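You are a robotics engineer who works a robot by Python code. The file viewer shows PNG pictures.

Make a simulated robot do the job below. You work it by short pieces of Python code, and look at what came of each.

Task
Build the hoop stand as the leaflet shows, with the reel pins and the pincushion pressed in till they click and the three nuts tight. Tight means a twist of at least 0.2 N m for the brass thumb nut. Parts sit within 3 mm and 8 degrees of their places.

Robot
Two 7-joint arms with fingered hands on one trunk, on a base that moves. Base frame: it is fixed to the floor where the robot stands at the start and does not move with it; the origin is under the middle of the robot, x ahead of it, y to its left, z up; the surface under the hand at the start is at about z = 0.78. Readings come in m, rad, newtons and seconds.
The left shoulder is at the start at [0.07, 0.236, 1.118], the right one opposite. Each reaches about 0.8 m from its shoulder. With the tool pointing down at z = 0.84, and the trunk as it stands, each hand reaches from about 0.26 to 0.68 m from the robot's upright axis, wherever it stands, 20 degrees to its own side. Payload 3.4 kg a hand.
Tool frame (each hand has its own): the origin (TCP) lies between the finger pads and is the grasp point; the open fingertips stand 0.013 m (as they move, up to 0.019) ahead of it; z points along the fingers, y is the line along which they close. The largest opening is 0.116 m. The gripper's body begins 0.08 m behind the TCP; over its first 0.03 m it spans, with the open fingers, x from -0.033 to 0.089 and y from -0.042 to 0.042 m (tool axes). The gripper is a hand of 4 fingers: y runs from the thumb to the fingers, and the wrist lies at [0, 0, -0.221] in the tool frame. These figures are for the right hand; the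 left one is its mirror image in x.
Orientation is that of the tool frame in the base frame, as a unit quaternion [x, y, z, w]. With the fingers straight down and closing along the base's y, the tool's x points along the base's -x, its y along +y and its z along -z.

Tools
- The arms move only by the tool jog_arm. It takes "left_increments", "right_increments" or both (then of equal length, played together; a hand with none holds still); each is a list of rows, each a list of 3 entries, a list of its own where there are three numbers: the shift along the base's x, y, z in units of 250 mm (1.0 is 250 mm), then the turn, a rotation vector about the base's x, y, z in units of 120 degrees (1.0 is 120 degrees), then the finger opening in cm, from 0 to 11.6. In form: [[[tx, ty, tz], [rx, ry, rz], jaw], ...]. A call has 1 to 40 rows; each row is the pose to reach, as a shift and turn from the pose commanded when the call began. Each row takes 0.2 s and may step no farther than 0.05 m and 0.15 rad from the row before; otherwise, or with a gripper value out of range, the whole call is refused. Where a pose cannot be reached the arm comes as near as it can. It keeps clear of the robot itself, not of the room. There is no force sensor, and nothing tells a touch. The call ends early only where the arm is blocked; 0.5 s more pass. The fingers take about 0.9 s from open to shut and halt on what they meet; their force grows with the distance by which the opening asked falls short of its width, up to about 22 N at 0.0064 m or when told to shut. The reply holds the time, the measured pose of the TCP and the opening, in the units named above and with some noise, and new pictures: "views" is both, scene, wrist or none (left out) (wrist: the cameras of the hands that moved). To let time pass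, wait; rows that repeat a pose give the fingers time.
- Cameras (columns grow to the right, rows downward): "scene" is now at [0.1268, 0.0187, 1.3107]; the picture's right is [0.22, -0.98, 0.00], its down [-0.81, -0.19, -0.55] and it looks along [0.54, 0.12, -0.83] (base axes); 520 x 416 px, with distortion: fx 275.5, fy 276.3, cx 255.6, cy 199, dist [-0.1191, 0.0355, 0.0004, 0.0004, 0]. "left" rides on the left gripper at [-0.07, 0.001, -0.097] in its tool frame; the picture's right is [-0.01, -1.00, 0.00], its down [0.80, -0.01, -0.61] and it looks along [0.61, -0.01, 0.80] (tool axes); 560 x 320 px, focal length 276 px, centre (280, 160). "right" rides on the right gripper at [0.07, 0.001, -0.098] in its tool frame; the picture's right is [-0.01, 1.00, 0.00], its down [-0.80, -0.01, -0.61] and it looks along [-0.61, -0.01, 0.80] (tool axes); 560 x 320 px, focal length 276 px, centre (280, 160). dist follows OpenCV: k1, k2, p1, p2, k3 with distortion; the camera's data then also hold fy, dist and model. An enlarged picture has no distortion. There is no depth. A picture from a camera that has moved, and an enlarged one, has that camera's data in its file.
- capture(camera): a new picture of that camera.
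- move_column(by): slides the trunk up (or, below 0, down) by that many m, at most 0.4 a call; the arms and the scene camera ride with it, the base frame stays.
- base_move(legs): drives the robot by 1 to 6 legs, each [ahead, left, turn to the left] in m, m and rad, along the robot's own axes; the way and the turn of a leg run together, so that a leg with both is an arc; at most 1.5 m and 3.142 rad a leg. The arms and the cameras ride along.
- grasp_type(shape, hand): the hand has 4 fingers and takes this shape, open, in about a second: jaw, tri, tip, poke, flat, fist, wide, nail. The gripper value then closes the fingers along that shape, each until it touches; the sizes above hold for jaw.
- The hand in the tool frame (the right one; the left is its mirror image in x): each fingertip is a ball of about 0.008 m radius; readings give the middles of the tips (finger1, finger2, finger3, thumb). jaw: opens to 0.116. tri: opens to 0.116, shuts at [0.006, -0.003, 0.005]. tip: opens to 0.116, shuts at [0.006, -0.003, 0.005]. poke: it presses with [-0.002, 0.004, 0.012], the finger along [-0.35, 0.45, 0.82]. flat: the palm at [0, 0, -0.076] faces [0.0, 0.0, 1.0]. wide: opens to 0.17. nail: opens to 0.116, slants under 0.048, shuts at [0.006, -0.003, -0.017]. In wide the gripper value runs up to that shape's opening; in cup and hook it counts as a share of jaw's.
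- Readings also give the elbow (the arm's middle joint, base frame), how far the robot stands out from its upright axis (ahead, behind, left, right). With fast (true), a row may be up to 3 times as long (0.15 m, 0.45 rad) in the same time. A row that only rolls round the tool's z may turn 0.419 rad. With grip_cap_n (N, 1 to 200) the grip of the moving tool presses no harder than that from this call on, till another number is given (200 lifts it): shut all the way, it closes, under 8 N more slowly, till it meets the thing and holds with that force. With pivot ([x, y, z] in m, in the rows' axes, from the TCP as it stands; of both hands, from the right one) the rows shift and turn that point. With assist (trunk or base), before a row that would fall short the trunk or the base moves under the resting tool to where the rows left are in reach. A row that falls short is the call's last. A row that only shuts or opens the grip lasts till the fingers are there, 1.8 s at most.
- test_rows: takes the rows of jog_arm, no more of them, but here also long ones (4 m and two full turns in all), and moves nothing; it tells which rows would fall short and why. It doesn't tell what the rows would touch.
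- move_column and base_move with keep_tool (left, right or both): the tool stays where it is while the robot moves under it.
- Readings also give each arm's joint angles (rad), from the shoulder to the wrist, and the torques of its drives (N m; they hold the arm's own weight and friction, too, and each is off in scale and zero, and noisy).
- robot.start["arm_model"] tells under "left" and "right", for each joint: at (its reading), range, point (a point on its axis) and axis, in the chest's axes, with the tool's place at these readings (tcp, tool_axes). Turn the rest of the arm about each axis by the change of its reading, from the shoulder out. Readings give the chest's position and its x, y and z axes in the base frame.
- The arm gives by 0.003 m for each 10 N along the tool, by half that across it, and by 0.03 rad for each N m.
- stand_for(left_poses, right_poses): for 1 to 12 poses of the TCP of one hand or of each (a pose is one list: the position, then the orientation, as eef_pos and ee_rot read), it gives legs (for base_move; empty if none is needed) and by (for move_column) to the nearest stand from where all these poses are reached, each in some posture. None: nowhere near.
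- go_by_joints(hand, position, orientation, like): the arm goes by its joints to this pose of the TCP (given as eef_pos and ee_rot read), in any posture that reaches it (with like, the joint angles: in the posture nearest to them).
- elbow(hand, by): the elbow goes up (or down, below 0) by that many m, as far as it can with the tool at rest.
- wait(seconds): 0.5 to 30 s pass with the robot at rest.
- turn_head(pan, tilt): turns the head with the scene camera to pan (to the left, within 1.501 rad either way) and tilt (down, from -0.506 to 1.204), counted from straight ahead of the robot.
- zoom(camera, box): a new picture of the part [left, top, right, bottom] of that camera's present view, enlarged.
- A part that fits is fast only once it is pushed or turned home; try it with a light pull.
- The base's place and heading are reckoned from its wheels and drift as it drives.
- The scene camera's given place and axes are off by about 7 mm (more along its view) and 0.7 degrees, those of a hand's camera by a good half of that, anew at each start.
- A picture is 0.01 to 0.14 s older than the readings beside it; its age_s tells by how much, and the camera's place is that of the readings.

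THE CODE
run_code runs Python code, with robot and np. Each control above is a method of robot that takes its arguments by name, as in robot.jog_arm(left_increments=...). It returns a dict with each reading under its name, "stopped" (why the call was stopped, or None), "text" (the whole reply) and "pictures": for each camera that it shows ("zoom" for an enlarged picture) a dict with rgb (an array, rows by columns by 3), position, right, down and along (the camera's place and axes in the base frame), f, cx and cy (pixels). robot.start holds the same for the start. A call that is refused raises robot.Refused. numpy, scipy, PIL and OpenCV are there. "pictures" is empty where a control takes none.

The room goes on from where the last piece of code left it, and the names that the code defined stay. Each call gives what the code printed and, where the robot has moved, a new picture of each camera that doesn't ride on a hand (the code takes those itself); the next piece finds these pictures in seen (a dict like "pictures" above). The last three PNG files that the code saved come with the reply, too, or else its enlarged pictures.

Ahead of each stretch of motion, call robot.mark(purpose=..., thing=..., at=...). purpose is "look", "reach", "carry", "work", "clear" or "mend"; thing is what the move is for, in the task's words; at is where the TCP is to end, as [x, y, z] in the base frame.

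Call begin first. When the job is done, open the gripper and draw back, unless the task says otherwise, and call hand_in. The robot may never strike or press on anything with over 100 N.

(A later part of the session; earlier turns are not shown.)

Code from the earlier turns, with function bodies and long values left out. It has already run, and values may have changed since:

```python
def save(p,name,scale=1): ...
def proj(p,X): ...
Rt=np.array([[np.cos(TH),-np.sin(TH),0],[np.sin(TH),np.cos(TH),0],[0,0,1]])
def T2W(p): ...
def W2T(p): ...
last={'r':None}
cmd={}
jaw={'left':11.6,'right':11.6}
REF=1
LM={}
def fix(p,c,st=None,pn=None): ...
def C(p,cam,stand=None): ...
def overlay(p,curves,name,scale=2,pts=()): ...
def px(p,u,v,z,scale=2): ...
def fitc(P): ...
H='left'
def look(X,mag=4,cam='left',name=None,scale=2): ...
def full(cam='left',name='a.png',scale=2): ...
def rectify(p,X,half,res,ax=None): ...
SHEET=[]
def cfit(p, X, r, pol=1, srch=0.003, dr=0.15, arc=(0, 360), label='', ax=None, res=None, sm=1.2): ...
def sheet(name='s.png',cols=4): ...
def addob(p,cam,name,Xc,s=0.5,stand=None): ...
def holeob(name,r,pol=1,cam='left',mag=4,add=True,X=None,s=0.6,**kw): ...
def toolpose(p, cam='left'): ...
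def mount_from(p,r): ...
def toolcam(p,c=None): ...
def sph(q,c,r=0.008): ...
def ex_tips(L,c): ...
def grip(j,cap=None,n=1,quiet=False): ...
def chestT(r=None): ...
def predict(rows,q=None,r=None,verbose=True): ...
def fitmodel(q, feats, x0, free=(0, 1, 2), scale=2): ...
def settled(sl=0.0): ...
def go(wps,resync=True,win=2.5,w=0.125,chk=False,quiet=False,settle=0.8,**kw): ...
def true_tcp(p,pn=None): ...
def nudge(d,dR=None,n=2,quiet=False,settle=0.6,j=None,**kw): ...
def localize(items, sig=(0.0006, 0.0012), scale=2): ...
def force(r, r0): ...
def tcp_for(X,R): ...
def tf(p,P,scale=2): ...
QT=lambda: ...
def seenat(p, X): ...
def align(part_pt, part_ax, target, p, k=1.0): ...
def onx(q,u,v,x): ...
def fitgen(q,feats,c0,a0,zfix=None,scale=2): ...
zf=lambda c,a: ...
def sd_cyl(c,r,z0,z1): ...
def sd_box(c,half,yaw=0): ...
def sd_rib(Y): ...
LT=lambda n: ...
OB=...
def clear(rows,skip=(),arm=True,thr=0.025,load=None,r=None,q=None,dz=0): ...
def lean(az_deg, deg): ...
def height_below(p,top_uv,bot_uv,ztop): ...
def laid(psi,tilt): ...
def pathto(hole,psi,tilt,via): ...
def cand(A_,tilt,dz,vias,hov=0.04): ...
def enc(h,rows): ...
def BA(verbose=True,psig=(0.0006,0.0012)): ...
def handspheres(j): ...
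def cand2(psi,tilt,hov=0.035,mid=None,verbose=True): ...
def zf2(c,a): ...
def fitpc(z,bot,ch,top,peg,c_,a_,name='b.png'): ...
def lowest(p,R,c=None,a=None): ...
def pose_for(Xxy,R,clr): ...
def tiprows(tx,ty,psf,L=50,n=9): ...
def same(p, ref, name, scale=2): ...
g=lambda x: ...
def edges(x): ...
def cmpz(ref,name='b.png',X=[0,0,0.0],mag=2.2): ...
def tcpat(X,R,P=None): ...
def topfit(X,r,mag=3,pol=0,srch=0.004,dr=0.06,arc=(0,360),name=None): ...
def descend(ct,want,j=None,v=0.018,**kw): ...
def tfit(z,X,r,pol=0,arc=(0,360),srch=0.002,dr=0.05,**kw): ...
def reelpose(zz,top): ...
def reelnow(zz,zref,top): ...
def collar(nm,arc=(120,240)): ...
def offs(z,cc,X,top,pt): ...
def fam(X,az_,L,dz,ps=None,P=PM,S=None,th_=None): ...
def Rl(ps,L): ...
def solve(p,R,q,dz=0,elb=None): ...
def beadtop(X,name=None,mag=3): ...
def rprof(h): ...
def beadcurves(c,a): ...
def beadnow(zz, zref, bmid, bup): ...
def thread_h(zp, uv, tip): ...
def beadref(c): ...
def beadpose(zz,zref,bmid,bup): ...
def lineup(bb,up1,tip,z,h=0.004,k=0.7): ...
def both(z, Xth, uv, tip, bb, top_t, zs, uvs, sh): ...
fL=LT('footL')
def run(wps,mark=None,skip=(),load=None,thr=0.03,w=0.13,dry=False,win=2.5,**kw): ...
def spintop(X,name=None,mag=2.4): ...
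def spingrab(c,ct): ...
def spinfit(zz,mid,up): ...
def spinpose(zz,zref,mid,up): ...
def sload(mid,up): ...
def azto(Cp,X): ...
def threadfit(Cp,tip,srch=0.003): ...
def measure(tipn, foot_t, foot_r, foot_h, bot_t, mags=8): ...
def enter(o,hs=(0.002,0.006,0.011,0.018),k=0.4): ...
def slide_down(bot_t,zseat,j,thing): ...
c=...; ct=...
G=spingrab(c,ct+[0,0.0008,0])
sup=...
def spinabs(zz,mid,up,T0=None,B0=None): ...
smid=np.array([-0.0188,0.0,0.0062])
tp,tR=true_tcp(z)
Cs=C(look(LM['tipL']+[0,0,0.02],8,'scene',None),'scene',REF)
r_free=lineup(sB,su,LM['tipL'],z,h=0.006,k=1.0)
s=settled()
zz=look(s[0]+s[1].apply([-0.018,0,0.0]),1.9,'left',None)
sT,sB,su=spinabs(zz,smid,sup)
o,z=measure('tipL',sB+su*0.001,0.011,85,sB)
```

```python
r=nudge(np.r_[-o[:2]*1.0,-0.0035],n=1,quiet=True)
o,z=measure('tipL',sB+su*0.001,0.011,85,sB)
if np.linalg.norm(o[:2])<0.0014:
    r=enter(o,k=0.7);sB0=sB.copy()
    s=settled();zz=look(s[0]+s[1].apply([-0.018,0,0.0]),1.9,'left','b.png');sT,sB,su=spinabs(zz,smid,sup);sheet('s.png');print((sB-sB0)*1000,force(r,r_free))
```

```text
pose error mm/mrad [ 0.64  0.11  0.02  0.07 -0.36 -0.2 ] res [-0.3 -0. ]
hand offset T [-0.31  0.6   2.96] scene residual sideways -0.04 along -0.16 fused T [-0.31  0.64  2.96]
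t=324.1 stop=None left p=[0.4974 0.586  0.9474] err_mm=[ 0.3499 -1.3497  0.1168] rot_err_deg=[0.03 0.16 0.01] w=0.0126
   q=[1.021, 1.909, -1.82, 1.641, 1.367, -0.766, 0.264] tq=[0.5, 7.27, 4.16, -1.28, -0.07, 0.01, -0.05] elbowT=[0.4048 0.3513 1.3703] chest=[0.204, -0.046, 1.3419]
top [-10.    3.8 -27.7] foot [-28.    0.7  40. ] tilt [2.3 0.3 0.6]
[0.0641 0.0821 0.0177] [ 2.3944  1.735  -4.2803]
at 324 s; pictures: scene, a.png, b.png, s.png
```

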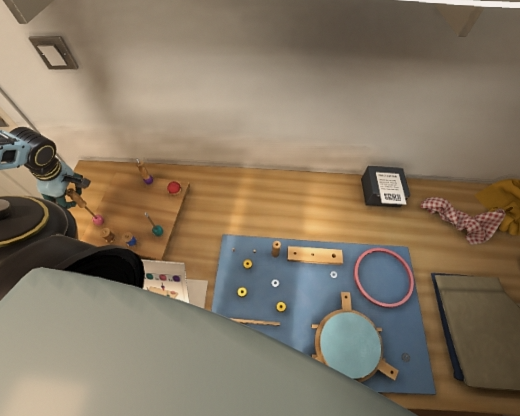

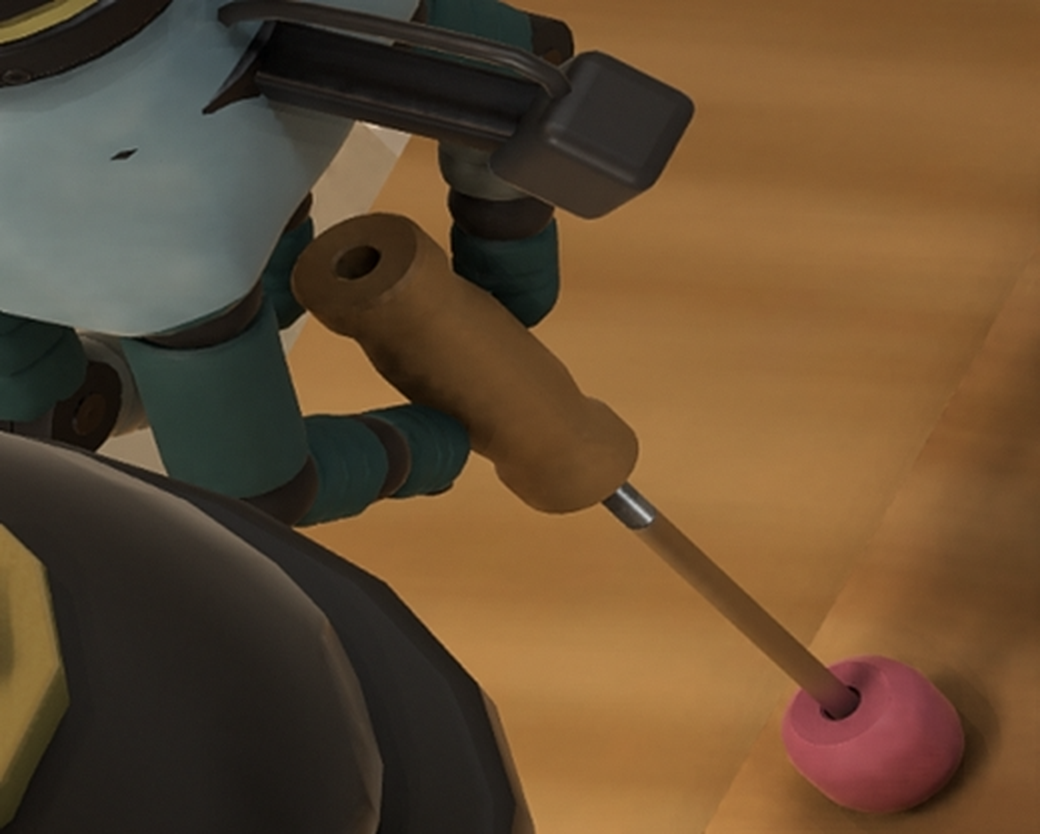

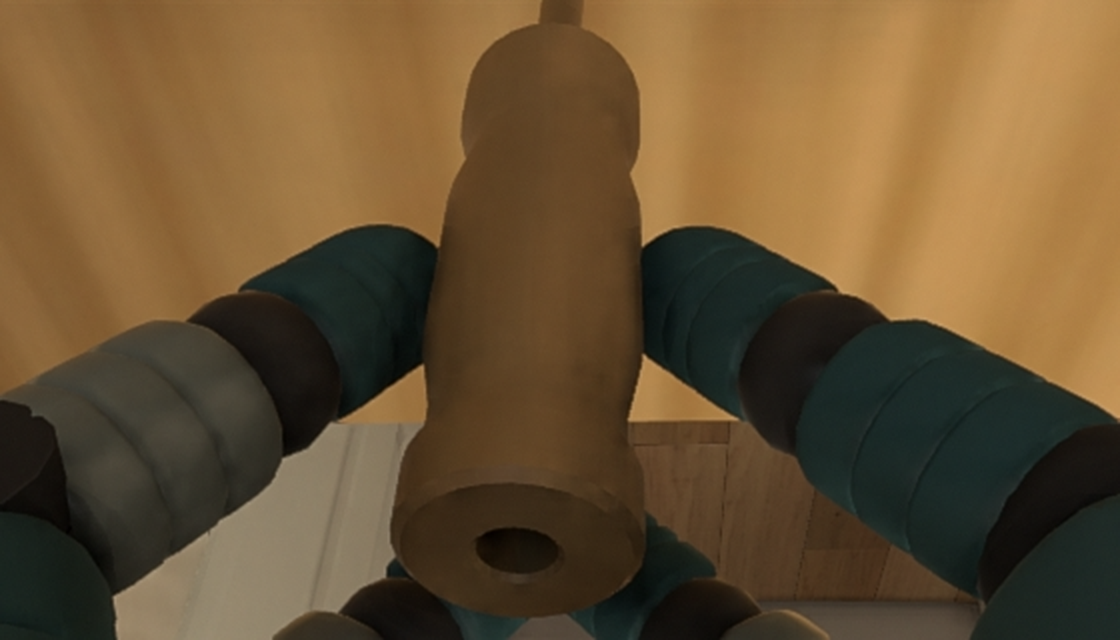

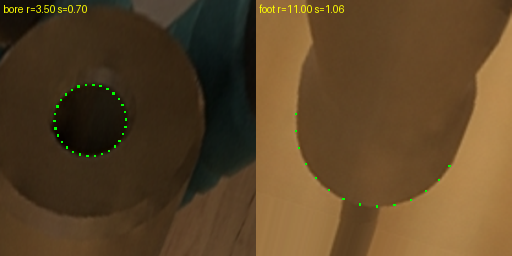

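```python
slide_down(sB,0.8287,3.8,'spindle')
pf=full('left','a.png')
OB['spL']=sd_cyl(fL[:2],0.011,0.8287,0.8987)
p0,R0=cmd[H];Rg=Rl(88,15);gp=tcpat(LM['sp3']-[0,0,0.035],Rg)
wp=[dict(p=p0+T2W([-0.003,-0.045,0.045]),v=0.03),dict(p=T2W([0.645,0.27,0.96]),v=0.04),dict(p=T2W([0.63,0.12,0.96]),R=Rg,v=0.045),dict(p=gp+T2W([0.005,0.02,0.085]),v=0.045,j=3.6),dict(p=gp+T2W([0,-0.010,0.055]),v=0.02)]
rows,qe=run(wp,mark=('reach','spindle',gp))
if qe is not None:
    c,ct,z=spintop(LM['sp3'],'c.png');SHEET.clear();print(settled()[0]-cmd[H][0])
```

```text
t=325.7 stop=None left p=[0.4986 0.5866 0.8749] err_mm=[ 1.5499 -0.7497  0.3791] rot_err_deg=[0.11 0.23 0.11] w=0.0126
   q=[0.948, 1.681, -1.965, 1.436, 1.4, -0.559, 0.342] tq=[1.8, 7.8, 3.34, -1.51, -0.21, 0.1, 0.0] elbowT=[0.4511 0.3338 1.3373] chest=[0.2041, -0.0459, 1.3419]
down 0.0727623409234639 [[-0.0176, 0.0181, 0.004], [0.0184, 0.0053, 0.0038], [0.0184, -0.0062, 0.0045], [-0.0182, -0.0165, 0.0041]]
19 rows; spL 4mm(f-11,0), rodL 12mm(f-11,0), sp3 17mm(f-11,18), rodR 27mm(f-1-1,7)
   ik err 0.0 joint margin 0.39 end q [ 1.03  0.5  -1.66  1.59  1.07 -1.51  1.6 ] elbow [0.5819 0.0858 1.209 ]
t=331.8 stop=None left p=[0.6075 0.0347 0.8872] err_mm=[ 1.018  -0.702   1.6169] rot_err_deg=[-0.   -0.05 -0.14] w=0.0373
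   q=[1.04, 0.499, -1.682, 1.609, 1.079, -1.506, 1.616] tq=[10.95, 0.65, 4.97, 2.37, 0.06, -0.19, -0.07] elbowT=[0.5882 0.0883 1.2118] chest=[0.2061, -0.047, 1.3437]
bore [ 0.5905 -0.1473  0.856 ] 3.54 top r 10.1 middle in tool [-21.36   1.43  61.45]
[-0.0012 -0.0016  0.0008]
at 332 s; pictures: scene, a.png, c.png
```

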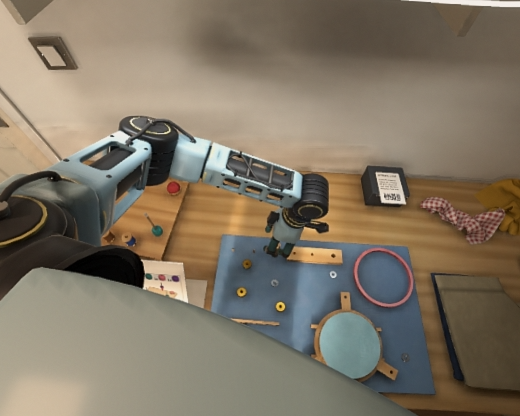

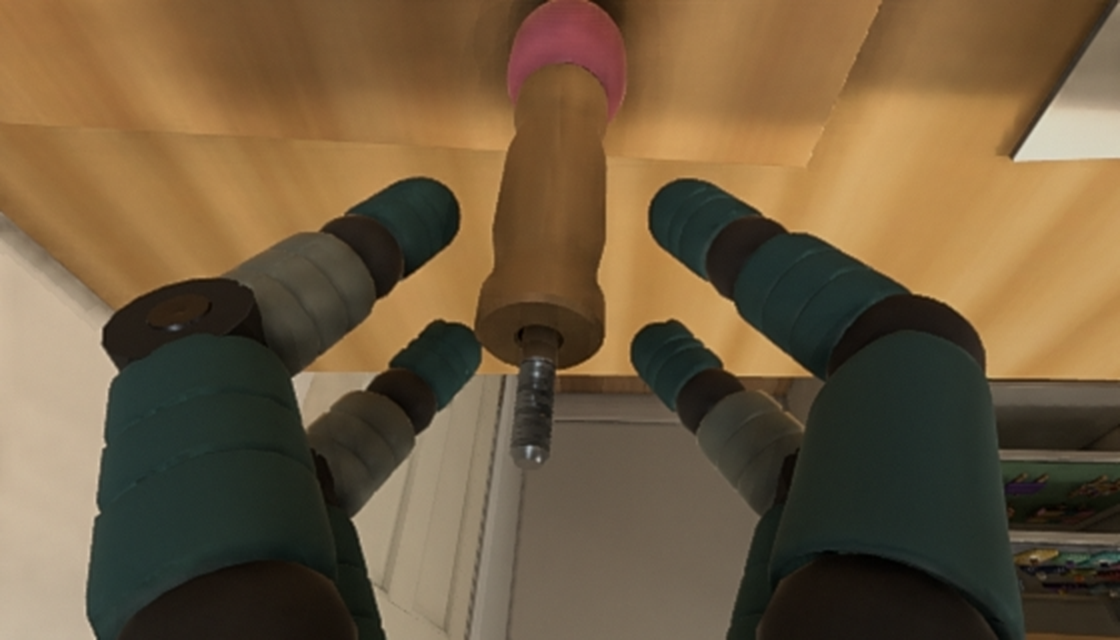

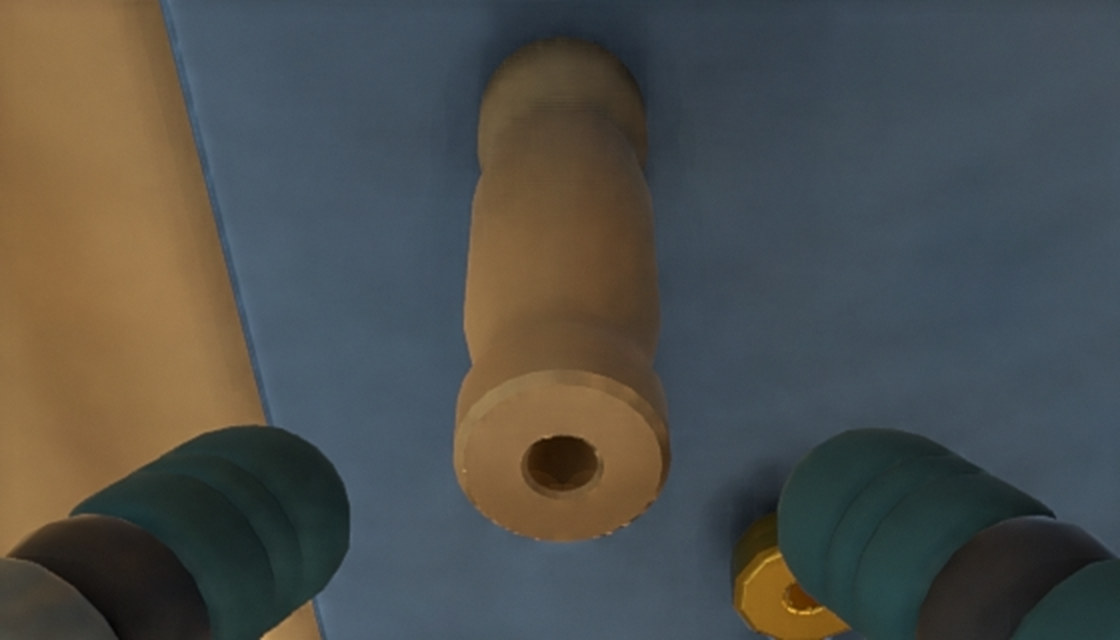

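```python
import inspect
print(ct*1000, cmd[H][0], jaw[H])
robot.mark(purpose='reach',thing='spindle',at=[float(x) for x in cmd[H][0]+cmd[H][1].apply(ct-[-0.0184,0.0005,0.0045])])
G=spingrab(c,ct+[0,0.0005,0])
print(G is None)
```

```text
[-21.3611   1.4277  61.4479] [0.6065 0.0354 0.8856] 3.599999999999999
t=333.3 stop=None left p=[0.6045 0.0462 0.8296] err_mm=[-0.328  -1.0517 -0.2092] rot_err_deg=[ 0.15  0.12 -0.03] w=0.0305
   q=[0.963, 0.457, -1.738, 1.454, 1.026, -1.374, 1.571] tq=[10.66, 0.24, 4.41, 2.26, 0.07, -0.16, 0.0] elbowT=[0.5744 0.0807 1.1903] chest=[0.2061, -0.047, 1.3438]
bore [ 0.5898 -0.1464  0.856 ] 3.47 top r 10.12 middle in tool [-17.35   0.47   3.92]
horizontal offset T [0.   1.06 0.  ]
t=334.7 stop=None left p=[0.6046 0.0463 0.8299] err_mm=[-0.228  -0.9517  0.0908] rot_err_deg=[ 0.15 -0.03 -0.14] w=0.0126
   q=[0.963, 0.459, -1.738, 1.456, 1.026, -1.374, 1.573] tq=[10.22, -0.17, 4.3, 1.97, 0.0, -0.17, -0.02] elbowT=[0.5744 0.0807 1.1903] chest=[0.206, -0.047, 1.3438]
   tips [[-0.0192, 0.0193, 0.0047], [0.019, 0.0091, 0.004], [0.0193, -0.0085, 0.004], [-0.0174, -0.0182, 0.0054]]
False
at 335 s; pictures: scene, c.png, b.png
```

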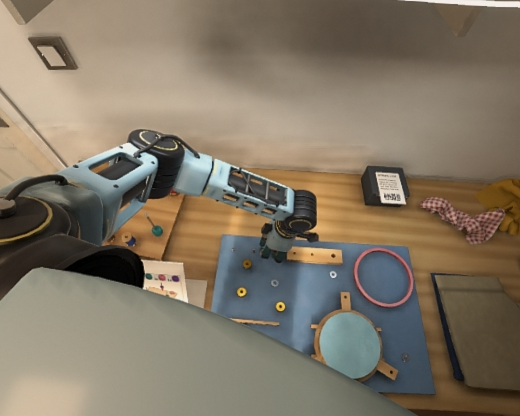

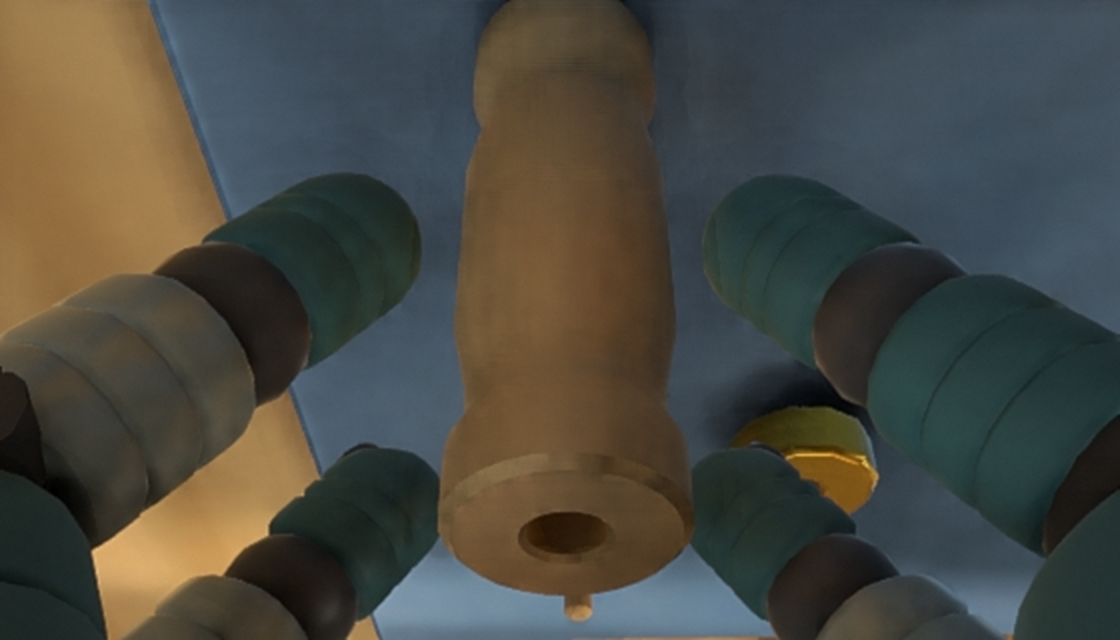

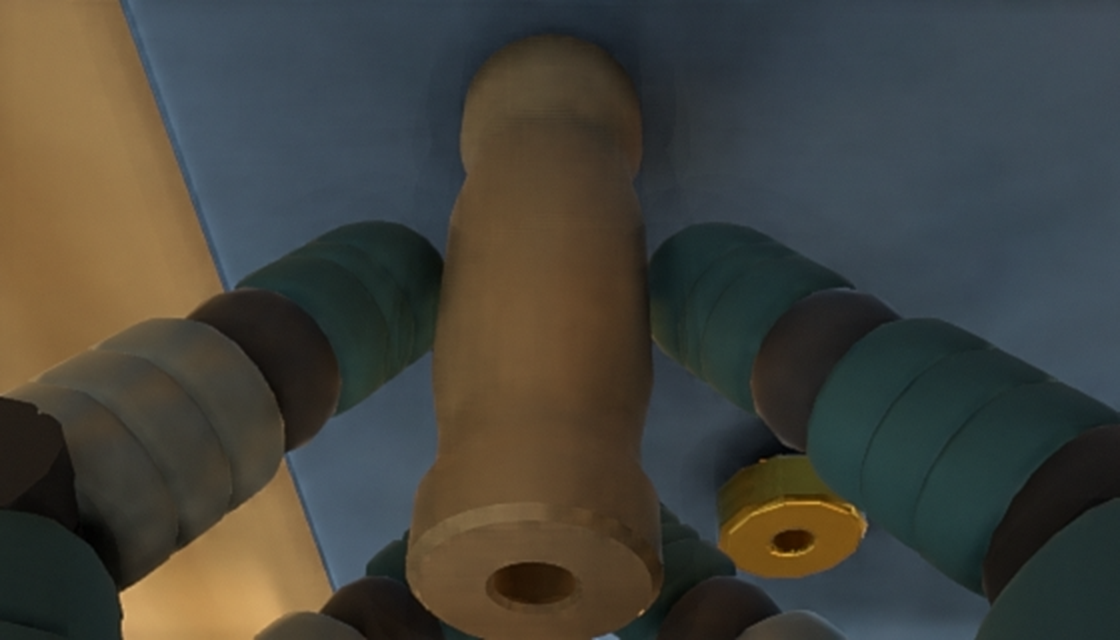

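```python
zpre,smid,sup,zref=G
del OB['sp3']
Rh=Rl(85,15);ph=tcpat(LM['tipR']+[0,0,0.051],Rh,smid)
p0=cmd[H][0]
wp=[dict(p=p0+[0,0,0.04],v=0.014),dict(p=T2W([0.615,-0.03,0.945]),v=0.04),dict(p=T2W([0.622,0.12,0.982]),R=Rh,v=0.04),dict(p=ph,v=0.03)]
rows,qe=run(wp,load=sload(smid,sup),skip=('table','mat'),mark=('carry','spindle',ph))
if qe is not None:
    s=settled();zz=look(s[0]+s[1].apply([-0.018,0,0]),1.9,'left','b.png');SHEET.clear()
    sT,sB,su=spinabs(zz,smid,sup)
    o,z=measure('tipR',sB+su*0.001,0.011,85,sB)
```

```text
16 rows; rodR 13mm(load,15), holder 26mm(load,0)
   ik err 0.0 joint margin 0.31 end q [ 1.14  1.77 -1.73  2.14  1.11 -1.23  0.86] elbow [0.4348 0.339  1.3524]
t=339.0 stop=None left p=[0.5382 0.3892 0.9783] err_mm=[ 0.134  -0.3958  0.3275] rot_err_deg=[0.08 0.3  0.27] w=0.011
   q=[1.077, 1.777, -1.658, 2.157, 1.122, -1.241, 0.878] tq=[2.61, 5.25, 4.41, 0.92, -0.18, -0.11, 0.01] elbowT=[0.4348 0.3395 1.3539] chest=[0.2053, -0.046, 1.3393]
top [ -8.6   3.5 -30. ] foot [-26.8   0.2  37.6] tilt [2.5 0.1 0.7]
pose error mm/mrad [ 0.22  0.09  0.02  0.06 -0.13 -0.07] res [-0.1  0. ]
hand offset T [-0.71 -1.16 16.91] scene residual sideways 0.43 along 0.81 fused T [-0.7  -1.6  16.91]
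at 339 s; pictures: scene, c.png, a.png, s.png
```

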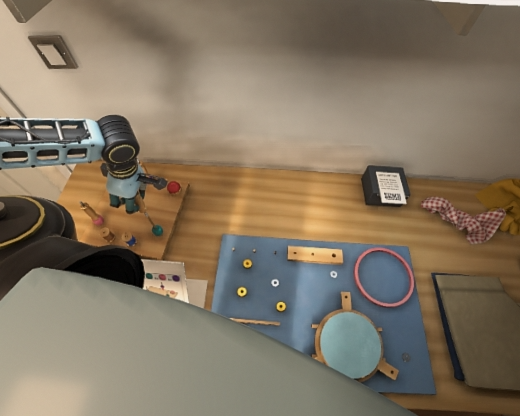

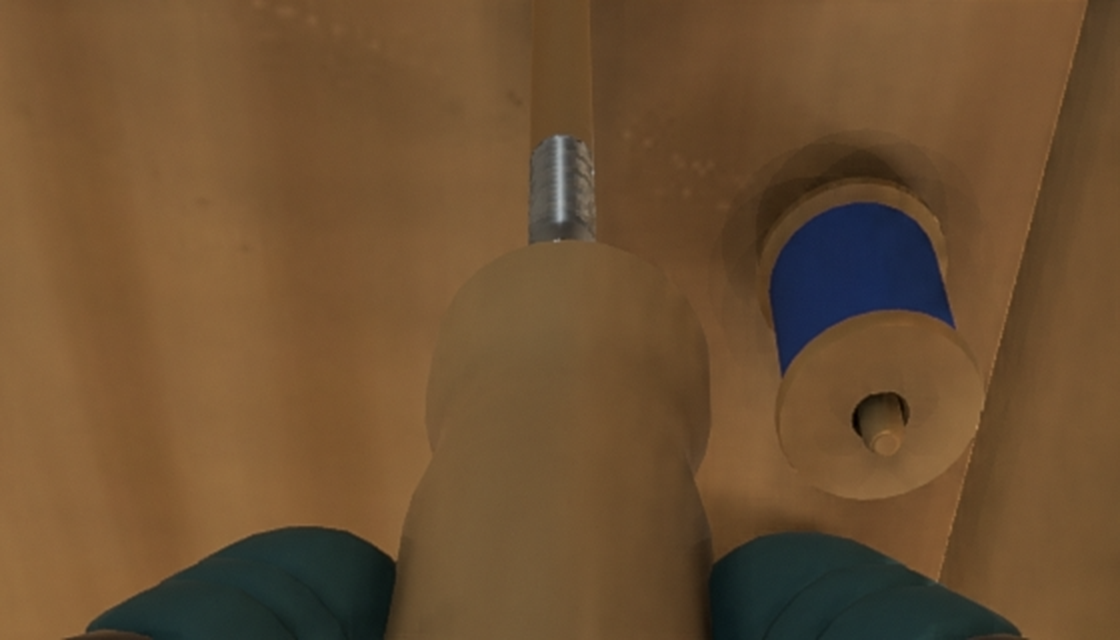

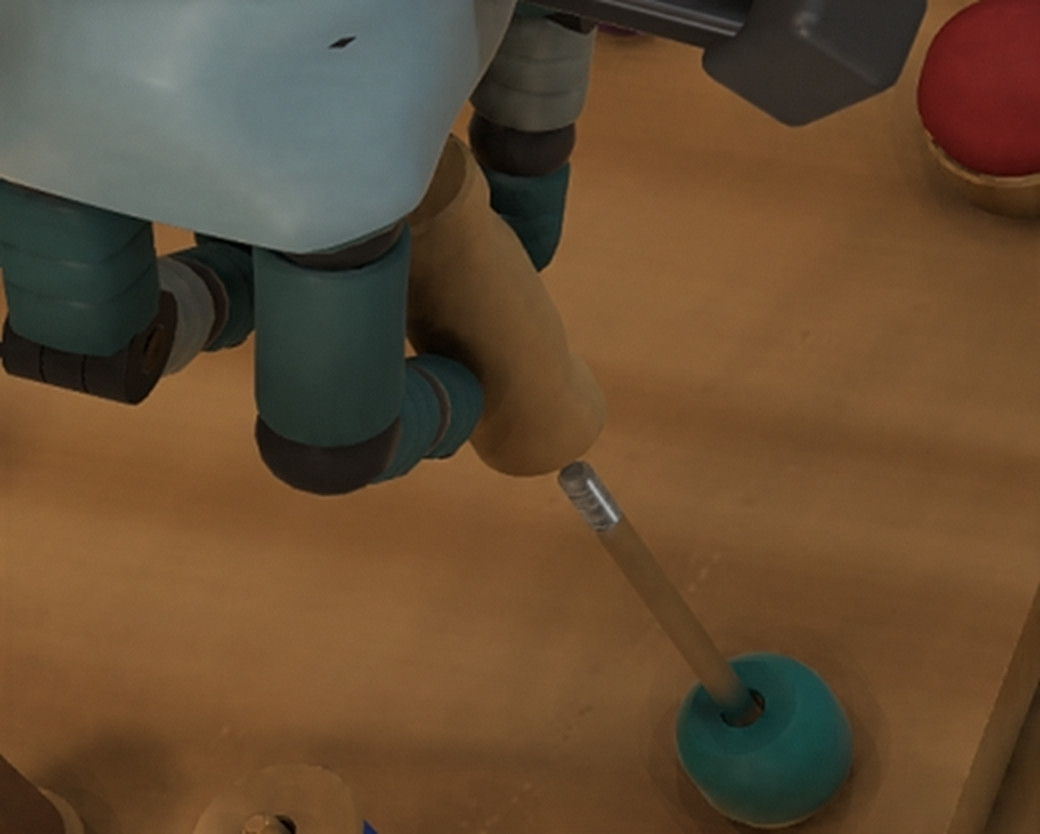

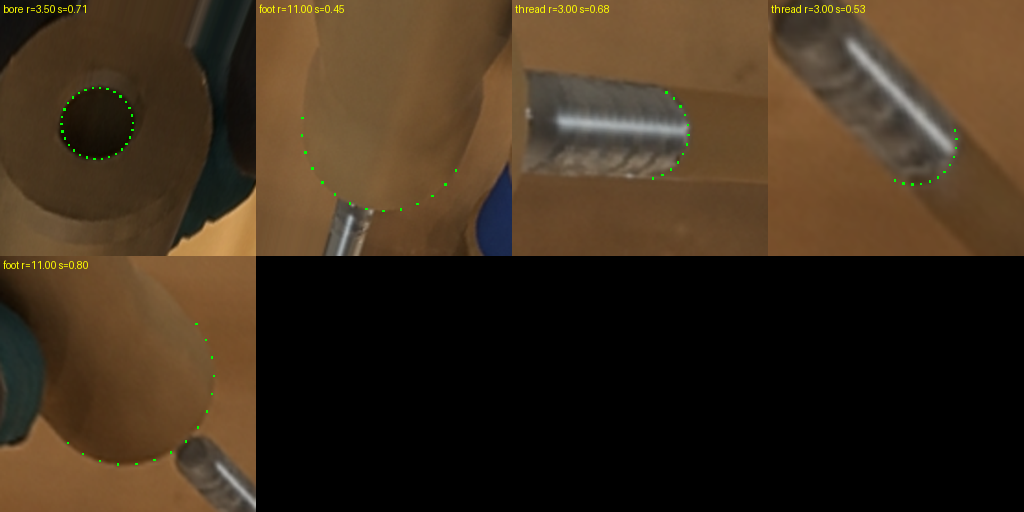

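```python
r=lineup(sB,su,LM['tipR']+T2W([0,0.0004,0])*[1,1,0],z,h=0.006,k=1)
o,z=measure('tipR',sB+su*0.001,0.011,85,sB)
```

```text
t=339.9 stop=None left p=[0.5366 0.3907 0.9674] err_mm=[ 0.386  -0.2291  0.4263] rot_err_deg=[ 0.33 -0.05  0.2 ] w=0.011
   q=[1.051, 1.789, -1.689, 2.176, 1.04, -1.171, 0.934] tq=[2.4, 5.32, 4.22, 1.01, -0.2, -0.08, 0.03] elbowT=[0.4312 0.3422 1.3515] chest=[0.2056, -0.046, 1.3393]
pose error mm/mrad [ 0.58  0.47  0.21  0.33 -0.31 -0.19] res [-0.3  0.2]
hand offset T [0.36 0.82 6.3 ] scene residual sideways -0.27 along 0.33 fused T [0.37 1.1  6.3 ]
at 340 s; pictures: scene, c.png, a.png, s.png
```

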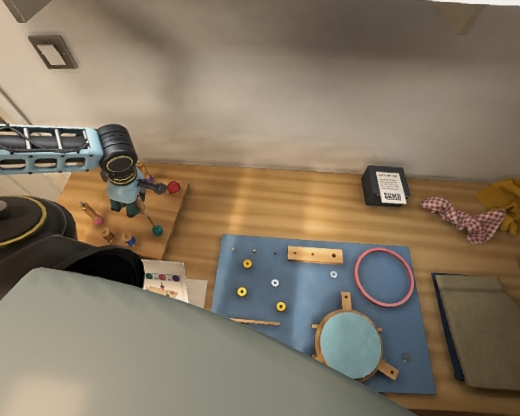

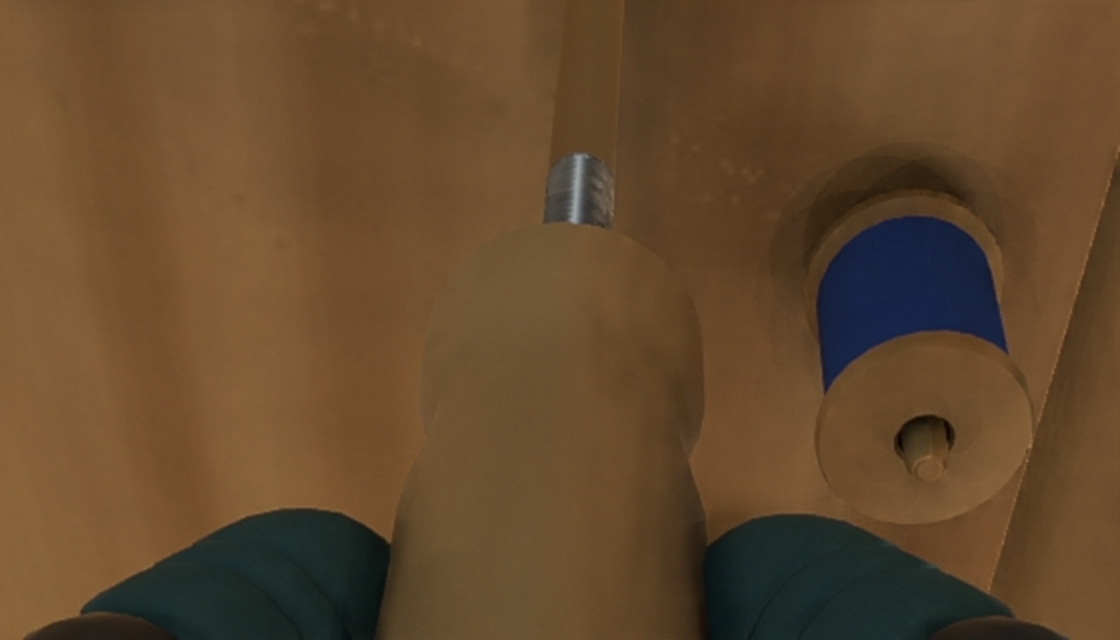

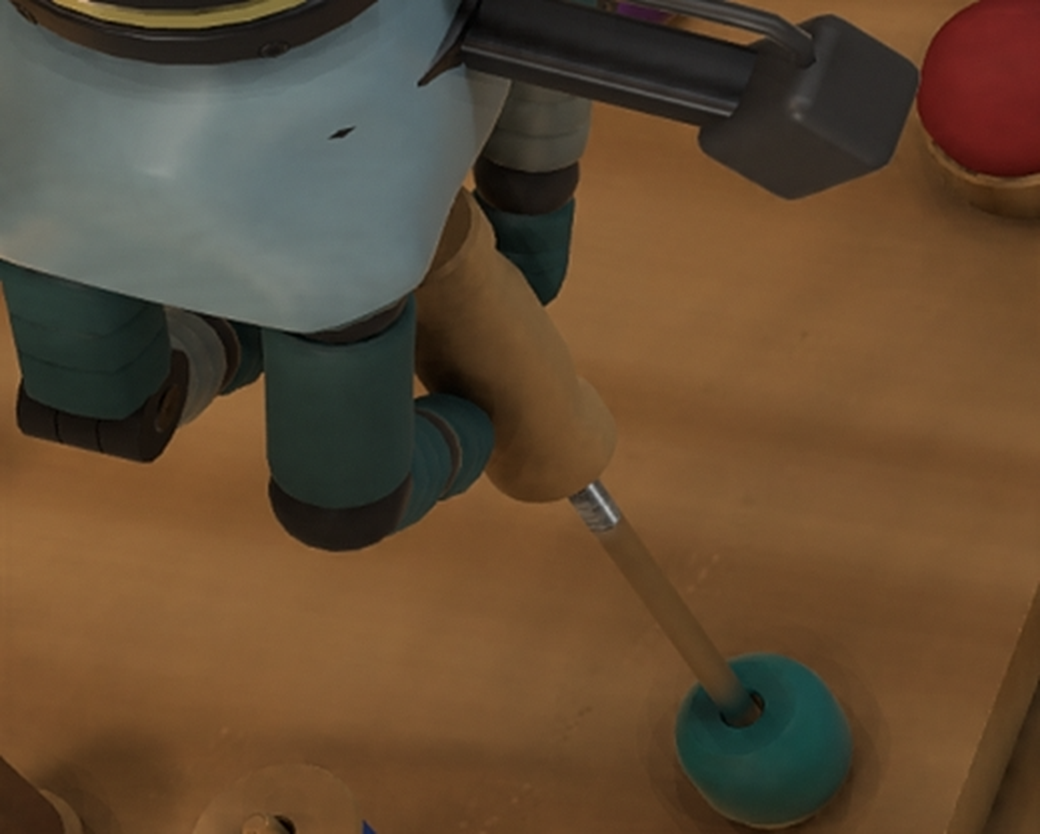

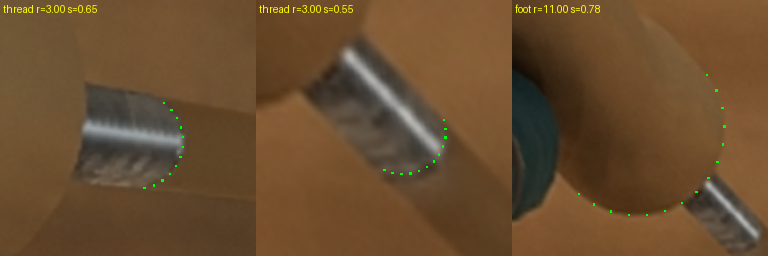

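```python
r=nudge(np.r_[-o[:2]*0.8,-0.003],n=1)
o,z=measure('tipR',sB+su*0.001,0.011,85,sB)
if np.linalg.norm(o[:2])<0.0009:
    r=enter(o,hs=(0.002,0.005,0.010,0.016))
    s=settled();z2=look(s[0]+s[1].apply([-0.018,0,0]),1.9,'left','b.png');SHEET.clear()
    sT2,sB2,su2=spinabs(z2,smid,sup,sT,sB);print((sT2-sT)*1000,(sB2-sB)*1000)
    look(LM['tipR']+[0,0,0.02],5,'scene','a.png')
```

```text
t=340.5 stop=None left p=[0.5368 0.3898 0.9649] err_mm=[ 0.614  -0.2005  0.9263] rot_err_deg=[ 0.33 -0.05  0.2 ] w=0.011
   q=[1.047, 1.782, -1.693, 2.173, 1.035, -1.166, 0.941] tq=[2.32, 5.47, 4.18, 1.2, -0.2, -0.05, 0.01] elbowT=[0.4353 0.341  1.3521] chest=[0.2055, -0.046, 1.3393]
   settled [0.5358 0.3891 0.9655] err_mm [-0.4  -0.86  1.49] [ 0.33 -0.04  0.08]
pose error mm/mrad [ 0.19  0.35  0.18  0.25 -0.09 -0.07] res [-0.1  0.2]
hand offset T [-0.04  0.16  3.71] scene residual sideways -0.07 along 0.33 fused T [-0.04  0.23  3.71]
t=341.8 stop=None left p=[0.5376 0.3885 0.9494] err_mm=[ 1.3714 -1.4157  1.4263] rot_err_deg=[ 0.33 -0.05  0.2 ] w=0.011
   q=[1.023, 1.74, -1.717, 2.138, 1.004, -1.131, 0.974] tq=[2.76, 5.52, 4.05, 0.81, -0.2, -0.08, -0.05] elbowT=[0.4465 0.3404 1.3481] chest=[0.2054, -0.046, 1.3393]
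top [ -9.8   3.4 -30.3] foot [-26.1   0.5  37.8] tilt [2.2 1.7 0.6]
[-1.1783 -0.1319 -0.3186] [0.7079 0.2224 0.1727]
at 342 s; pictures: scene, s.png, b.png, a.png
```

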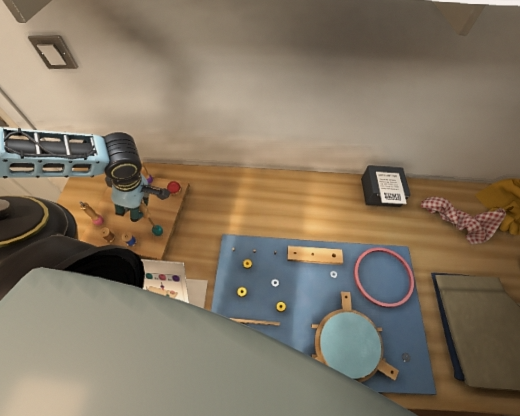

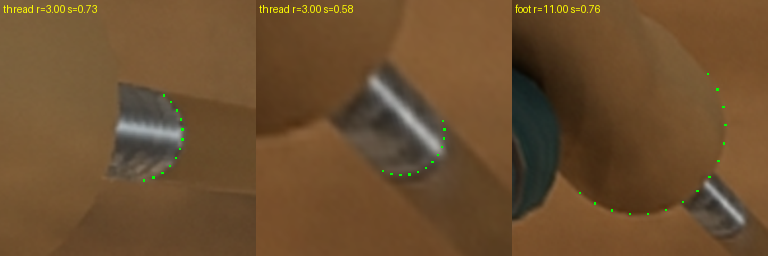

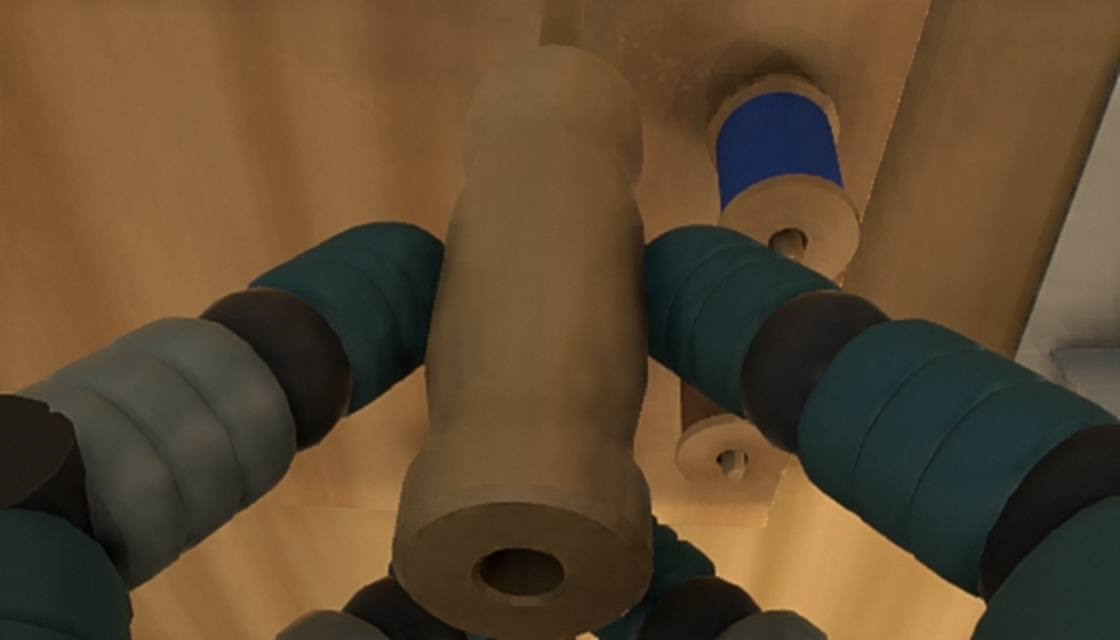

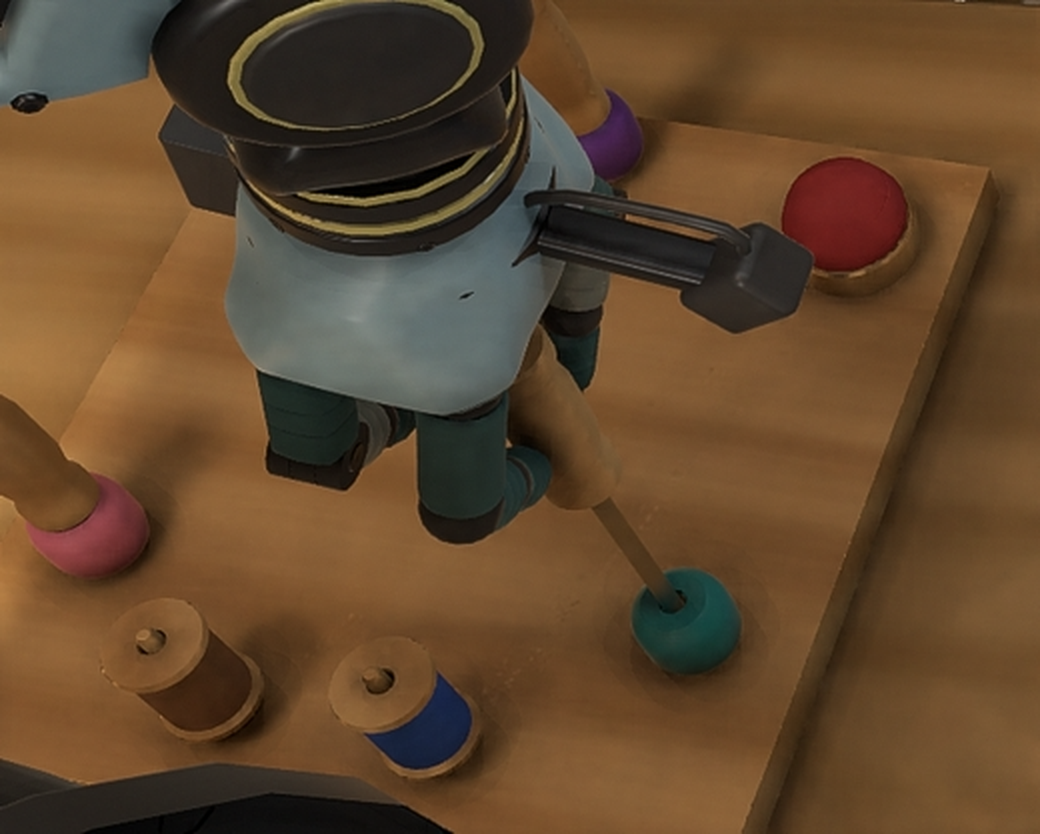

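```python
p0,R0=cmd[H];cmd[H]=(p0+T2W([0,0.0008,0])*[1,1,0],R0)
r=slide_down(sB2,0.8287,3.6,'spindle')
z=look(LM['tipR']-[0,0,0.04],5,'scene','a.png');full('left','b.png')
```

```text
t=343.5 stop=None left p=[0.5359 0.3894 0.8713] err_mm=[-0.0973 -1.2816 -1.0729] rot_err_deg=[0.24 0.02 0.21] w=0.0117
   q=[0.908, 1.543, -1.805, 1.936, 0.888, -0.96, 1.103] tq=[1.86, 4.99, 1.9, 1.94, 0.47, -0.1, -0.04] elbowT=[0.48   0.3209 1.317 ] chest=[0.2054, -0.0465, 1.3403]
down 0.07560085964922603 [[-0.0198, 0.0182, 0.0047], [0.0194, 0.0062, 0.0047], [0.0177, -0.0058, 0.0031], [-0.0175, -0.0147, 0.0046]]
at 345 s; pictures: scene, a.png, b.png
```

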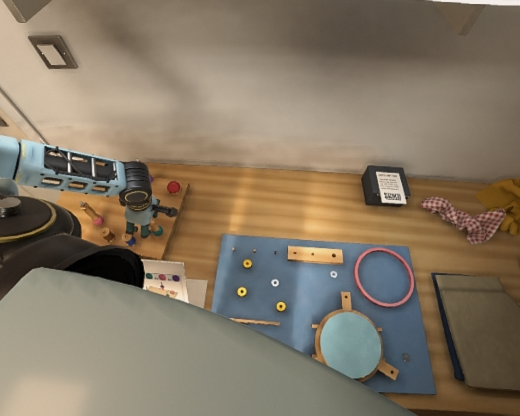

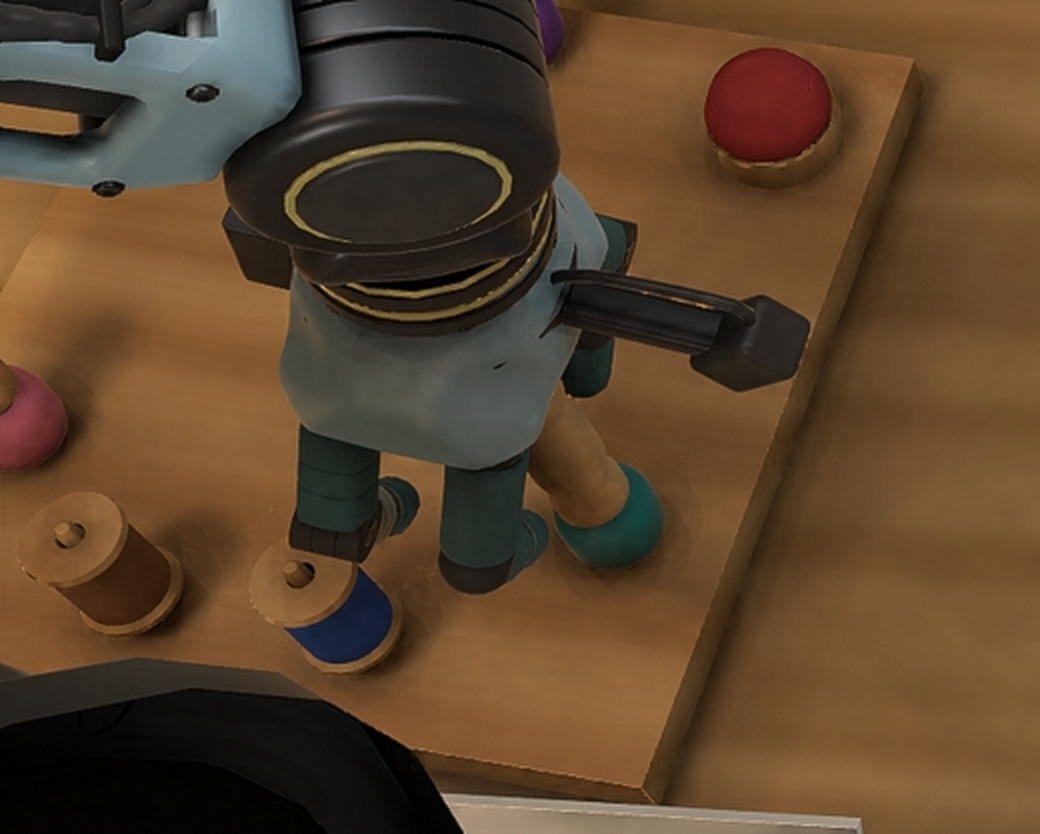

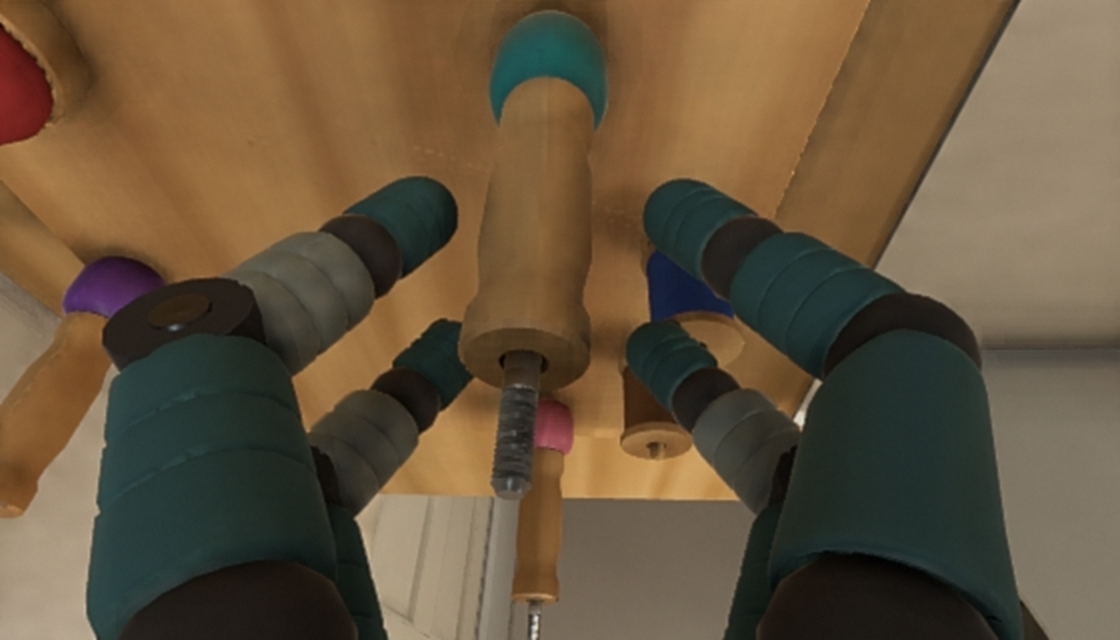

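```python
OB['spR']=sd_cyl(W2T(LM['tipR'])[:2],0.011,0.8287,0.8987)
import os
print(sorted([(f,os.path.getsize(f)) for f in os.listdir('.') if f.endswith('png')]))
z=look(T2W([0.365,-0.335,0.81]),4,'scene','a.png')
z=look(T2W([0.535,-0.455,0.80]),5,'scene','b.png')
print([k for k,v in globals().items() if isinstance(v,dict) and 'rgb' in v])
```

```text
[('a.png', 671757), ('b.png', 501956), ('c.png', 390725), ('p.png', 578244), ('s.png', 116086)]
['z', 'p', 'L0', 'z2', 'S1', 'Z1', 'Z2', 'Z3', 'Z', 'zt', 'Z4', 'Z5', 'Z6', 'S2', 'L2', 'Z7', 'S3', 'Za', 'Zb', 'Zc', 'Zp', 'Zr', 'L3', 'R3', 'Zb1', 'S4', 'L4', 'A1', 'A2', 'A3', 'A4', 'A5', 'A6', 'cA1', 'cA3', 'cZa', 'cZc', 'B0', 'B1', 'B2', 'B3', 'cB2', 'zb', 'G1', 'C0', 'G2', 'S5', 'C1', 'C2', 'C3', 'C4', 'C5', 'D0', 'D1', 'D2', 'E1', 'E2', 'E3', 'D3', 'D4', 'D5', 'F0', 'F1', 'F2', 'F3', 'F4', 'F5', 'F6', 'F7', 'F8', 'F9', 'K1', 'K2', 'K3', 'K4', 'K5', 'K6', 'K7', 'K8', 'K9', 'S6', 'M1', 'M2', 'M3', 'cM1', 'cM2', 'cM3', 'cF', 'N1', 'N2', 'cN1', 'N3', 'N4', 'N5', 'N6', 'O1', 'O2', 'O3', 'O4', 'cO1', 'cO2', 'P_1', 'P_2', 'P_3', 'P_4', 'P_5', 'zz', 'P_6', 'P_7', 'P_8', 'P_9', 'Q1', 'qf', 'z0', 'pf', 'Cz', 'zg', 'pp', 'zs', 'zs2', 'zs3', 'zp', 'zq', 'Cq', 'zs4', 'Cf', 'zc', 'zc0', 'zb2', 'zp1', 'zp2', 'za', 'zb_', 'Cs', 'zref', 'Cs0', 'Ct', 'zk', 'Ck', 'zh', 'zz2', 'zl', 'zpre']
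at 345 s; pictures: a.png, b.png
```

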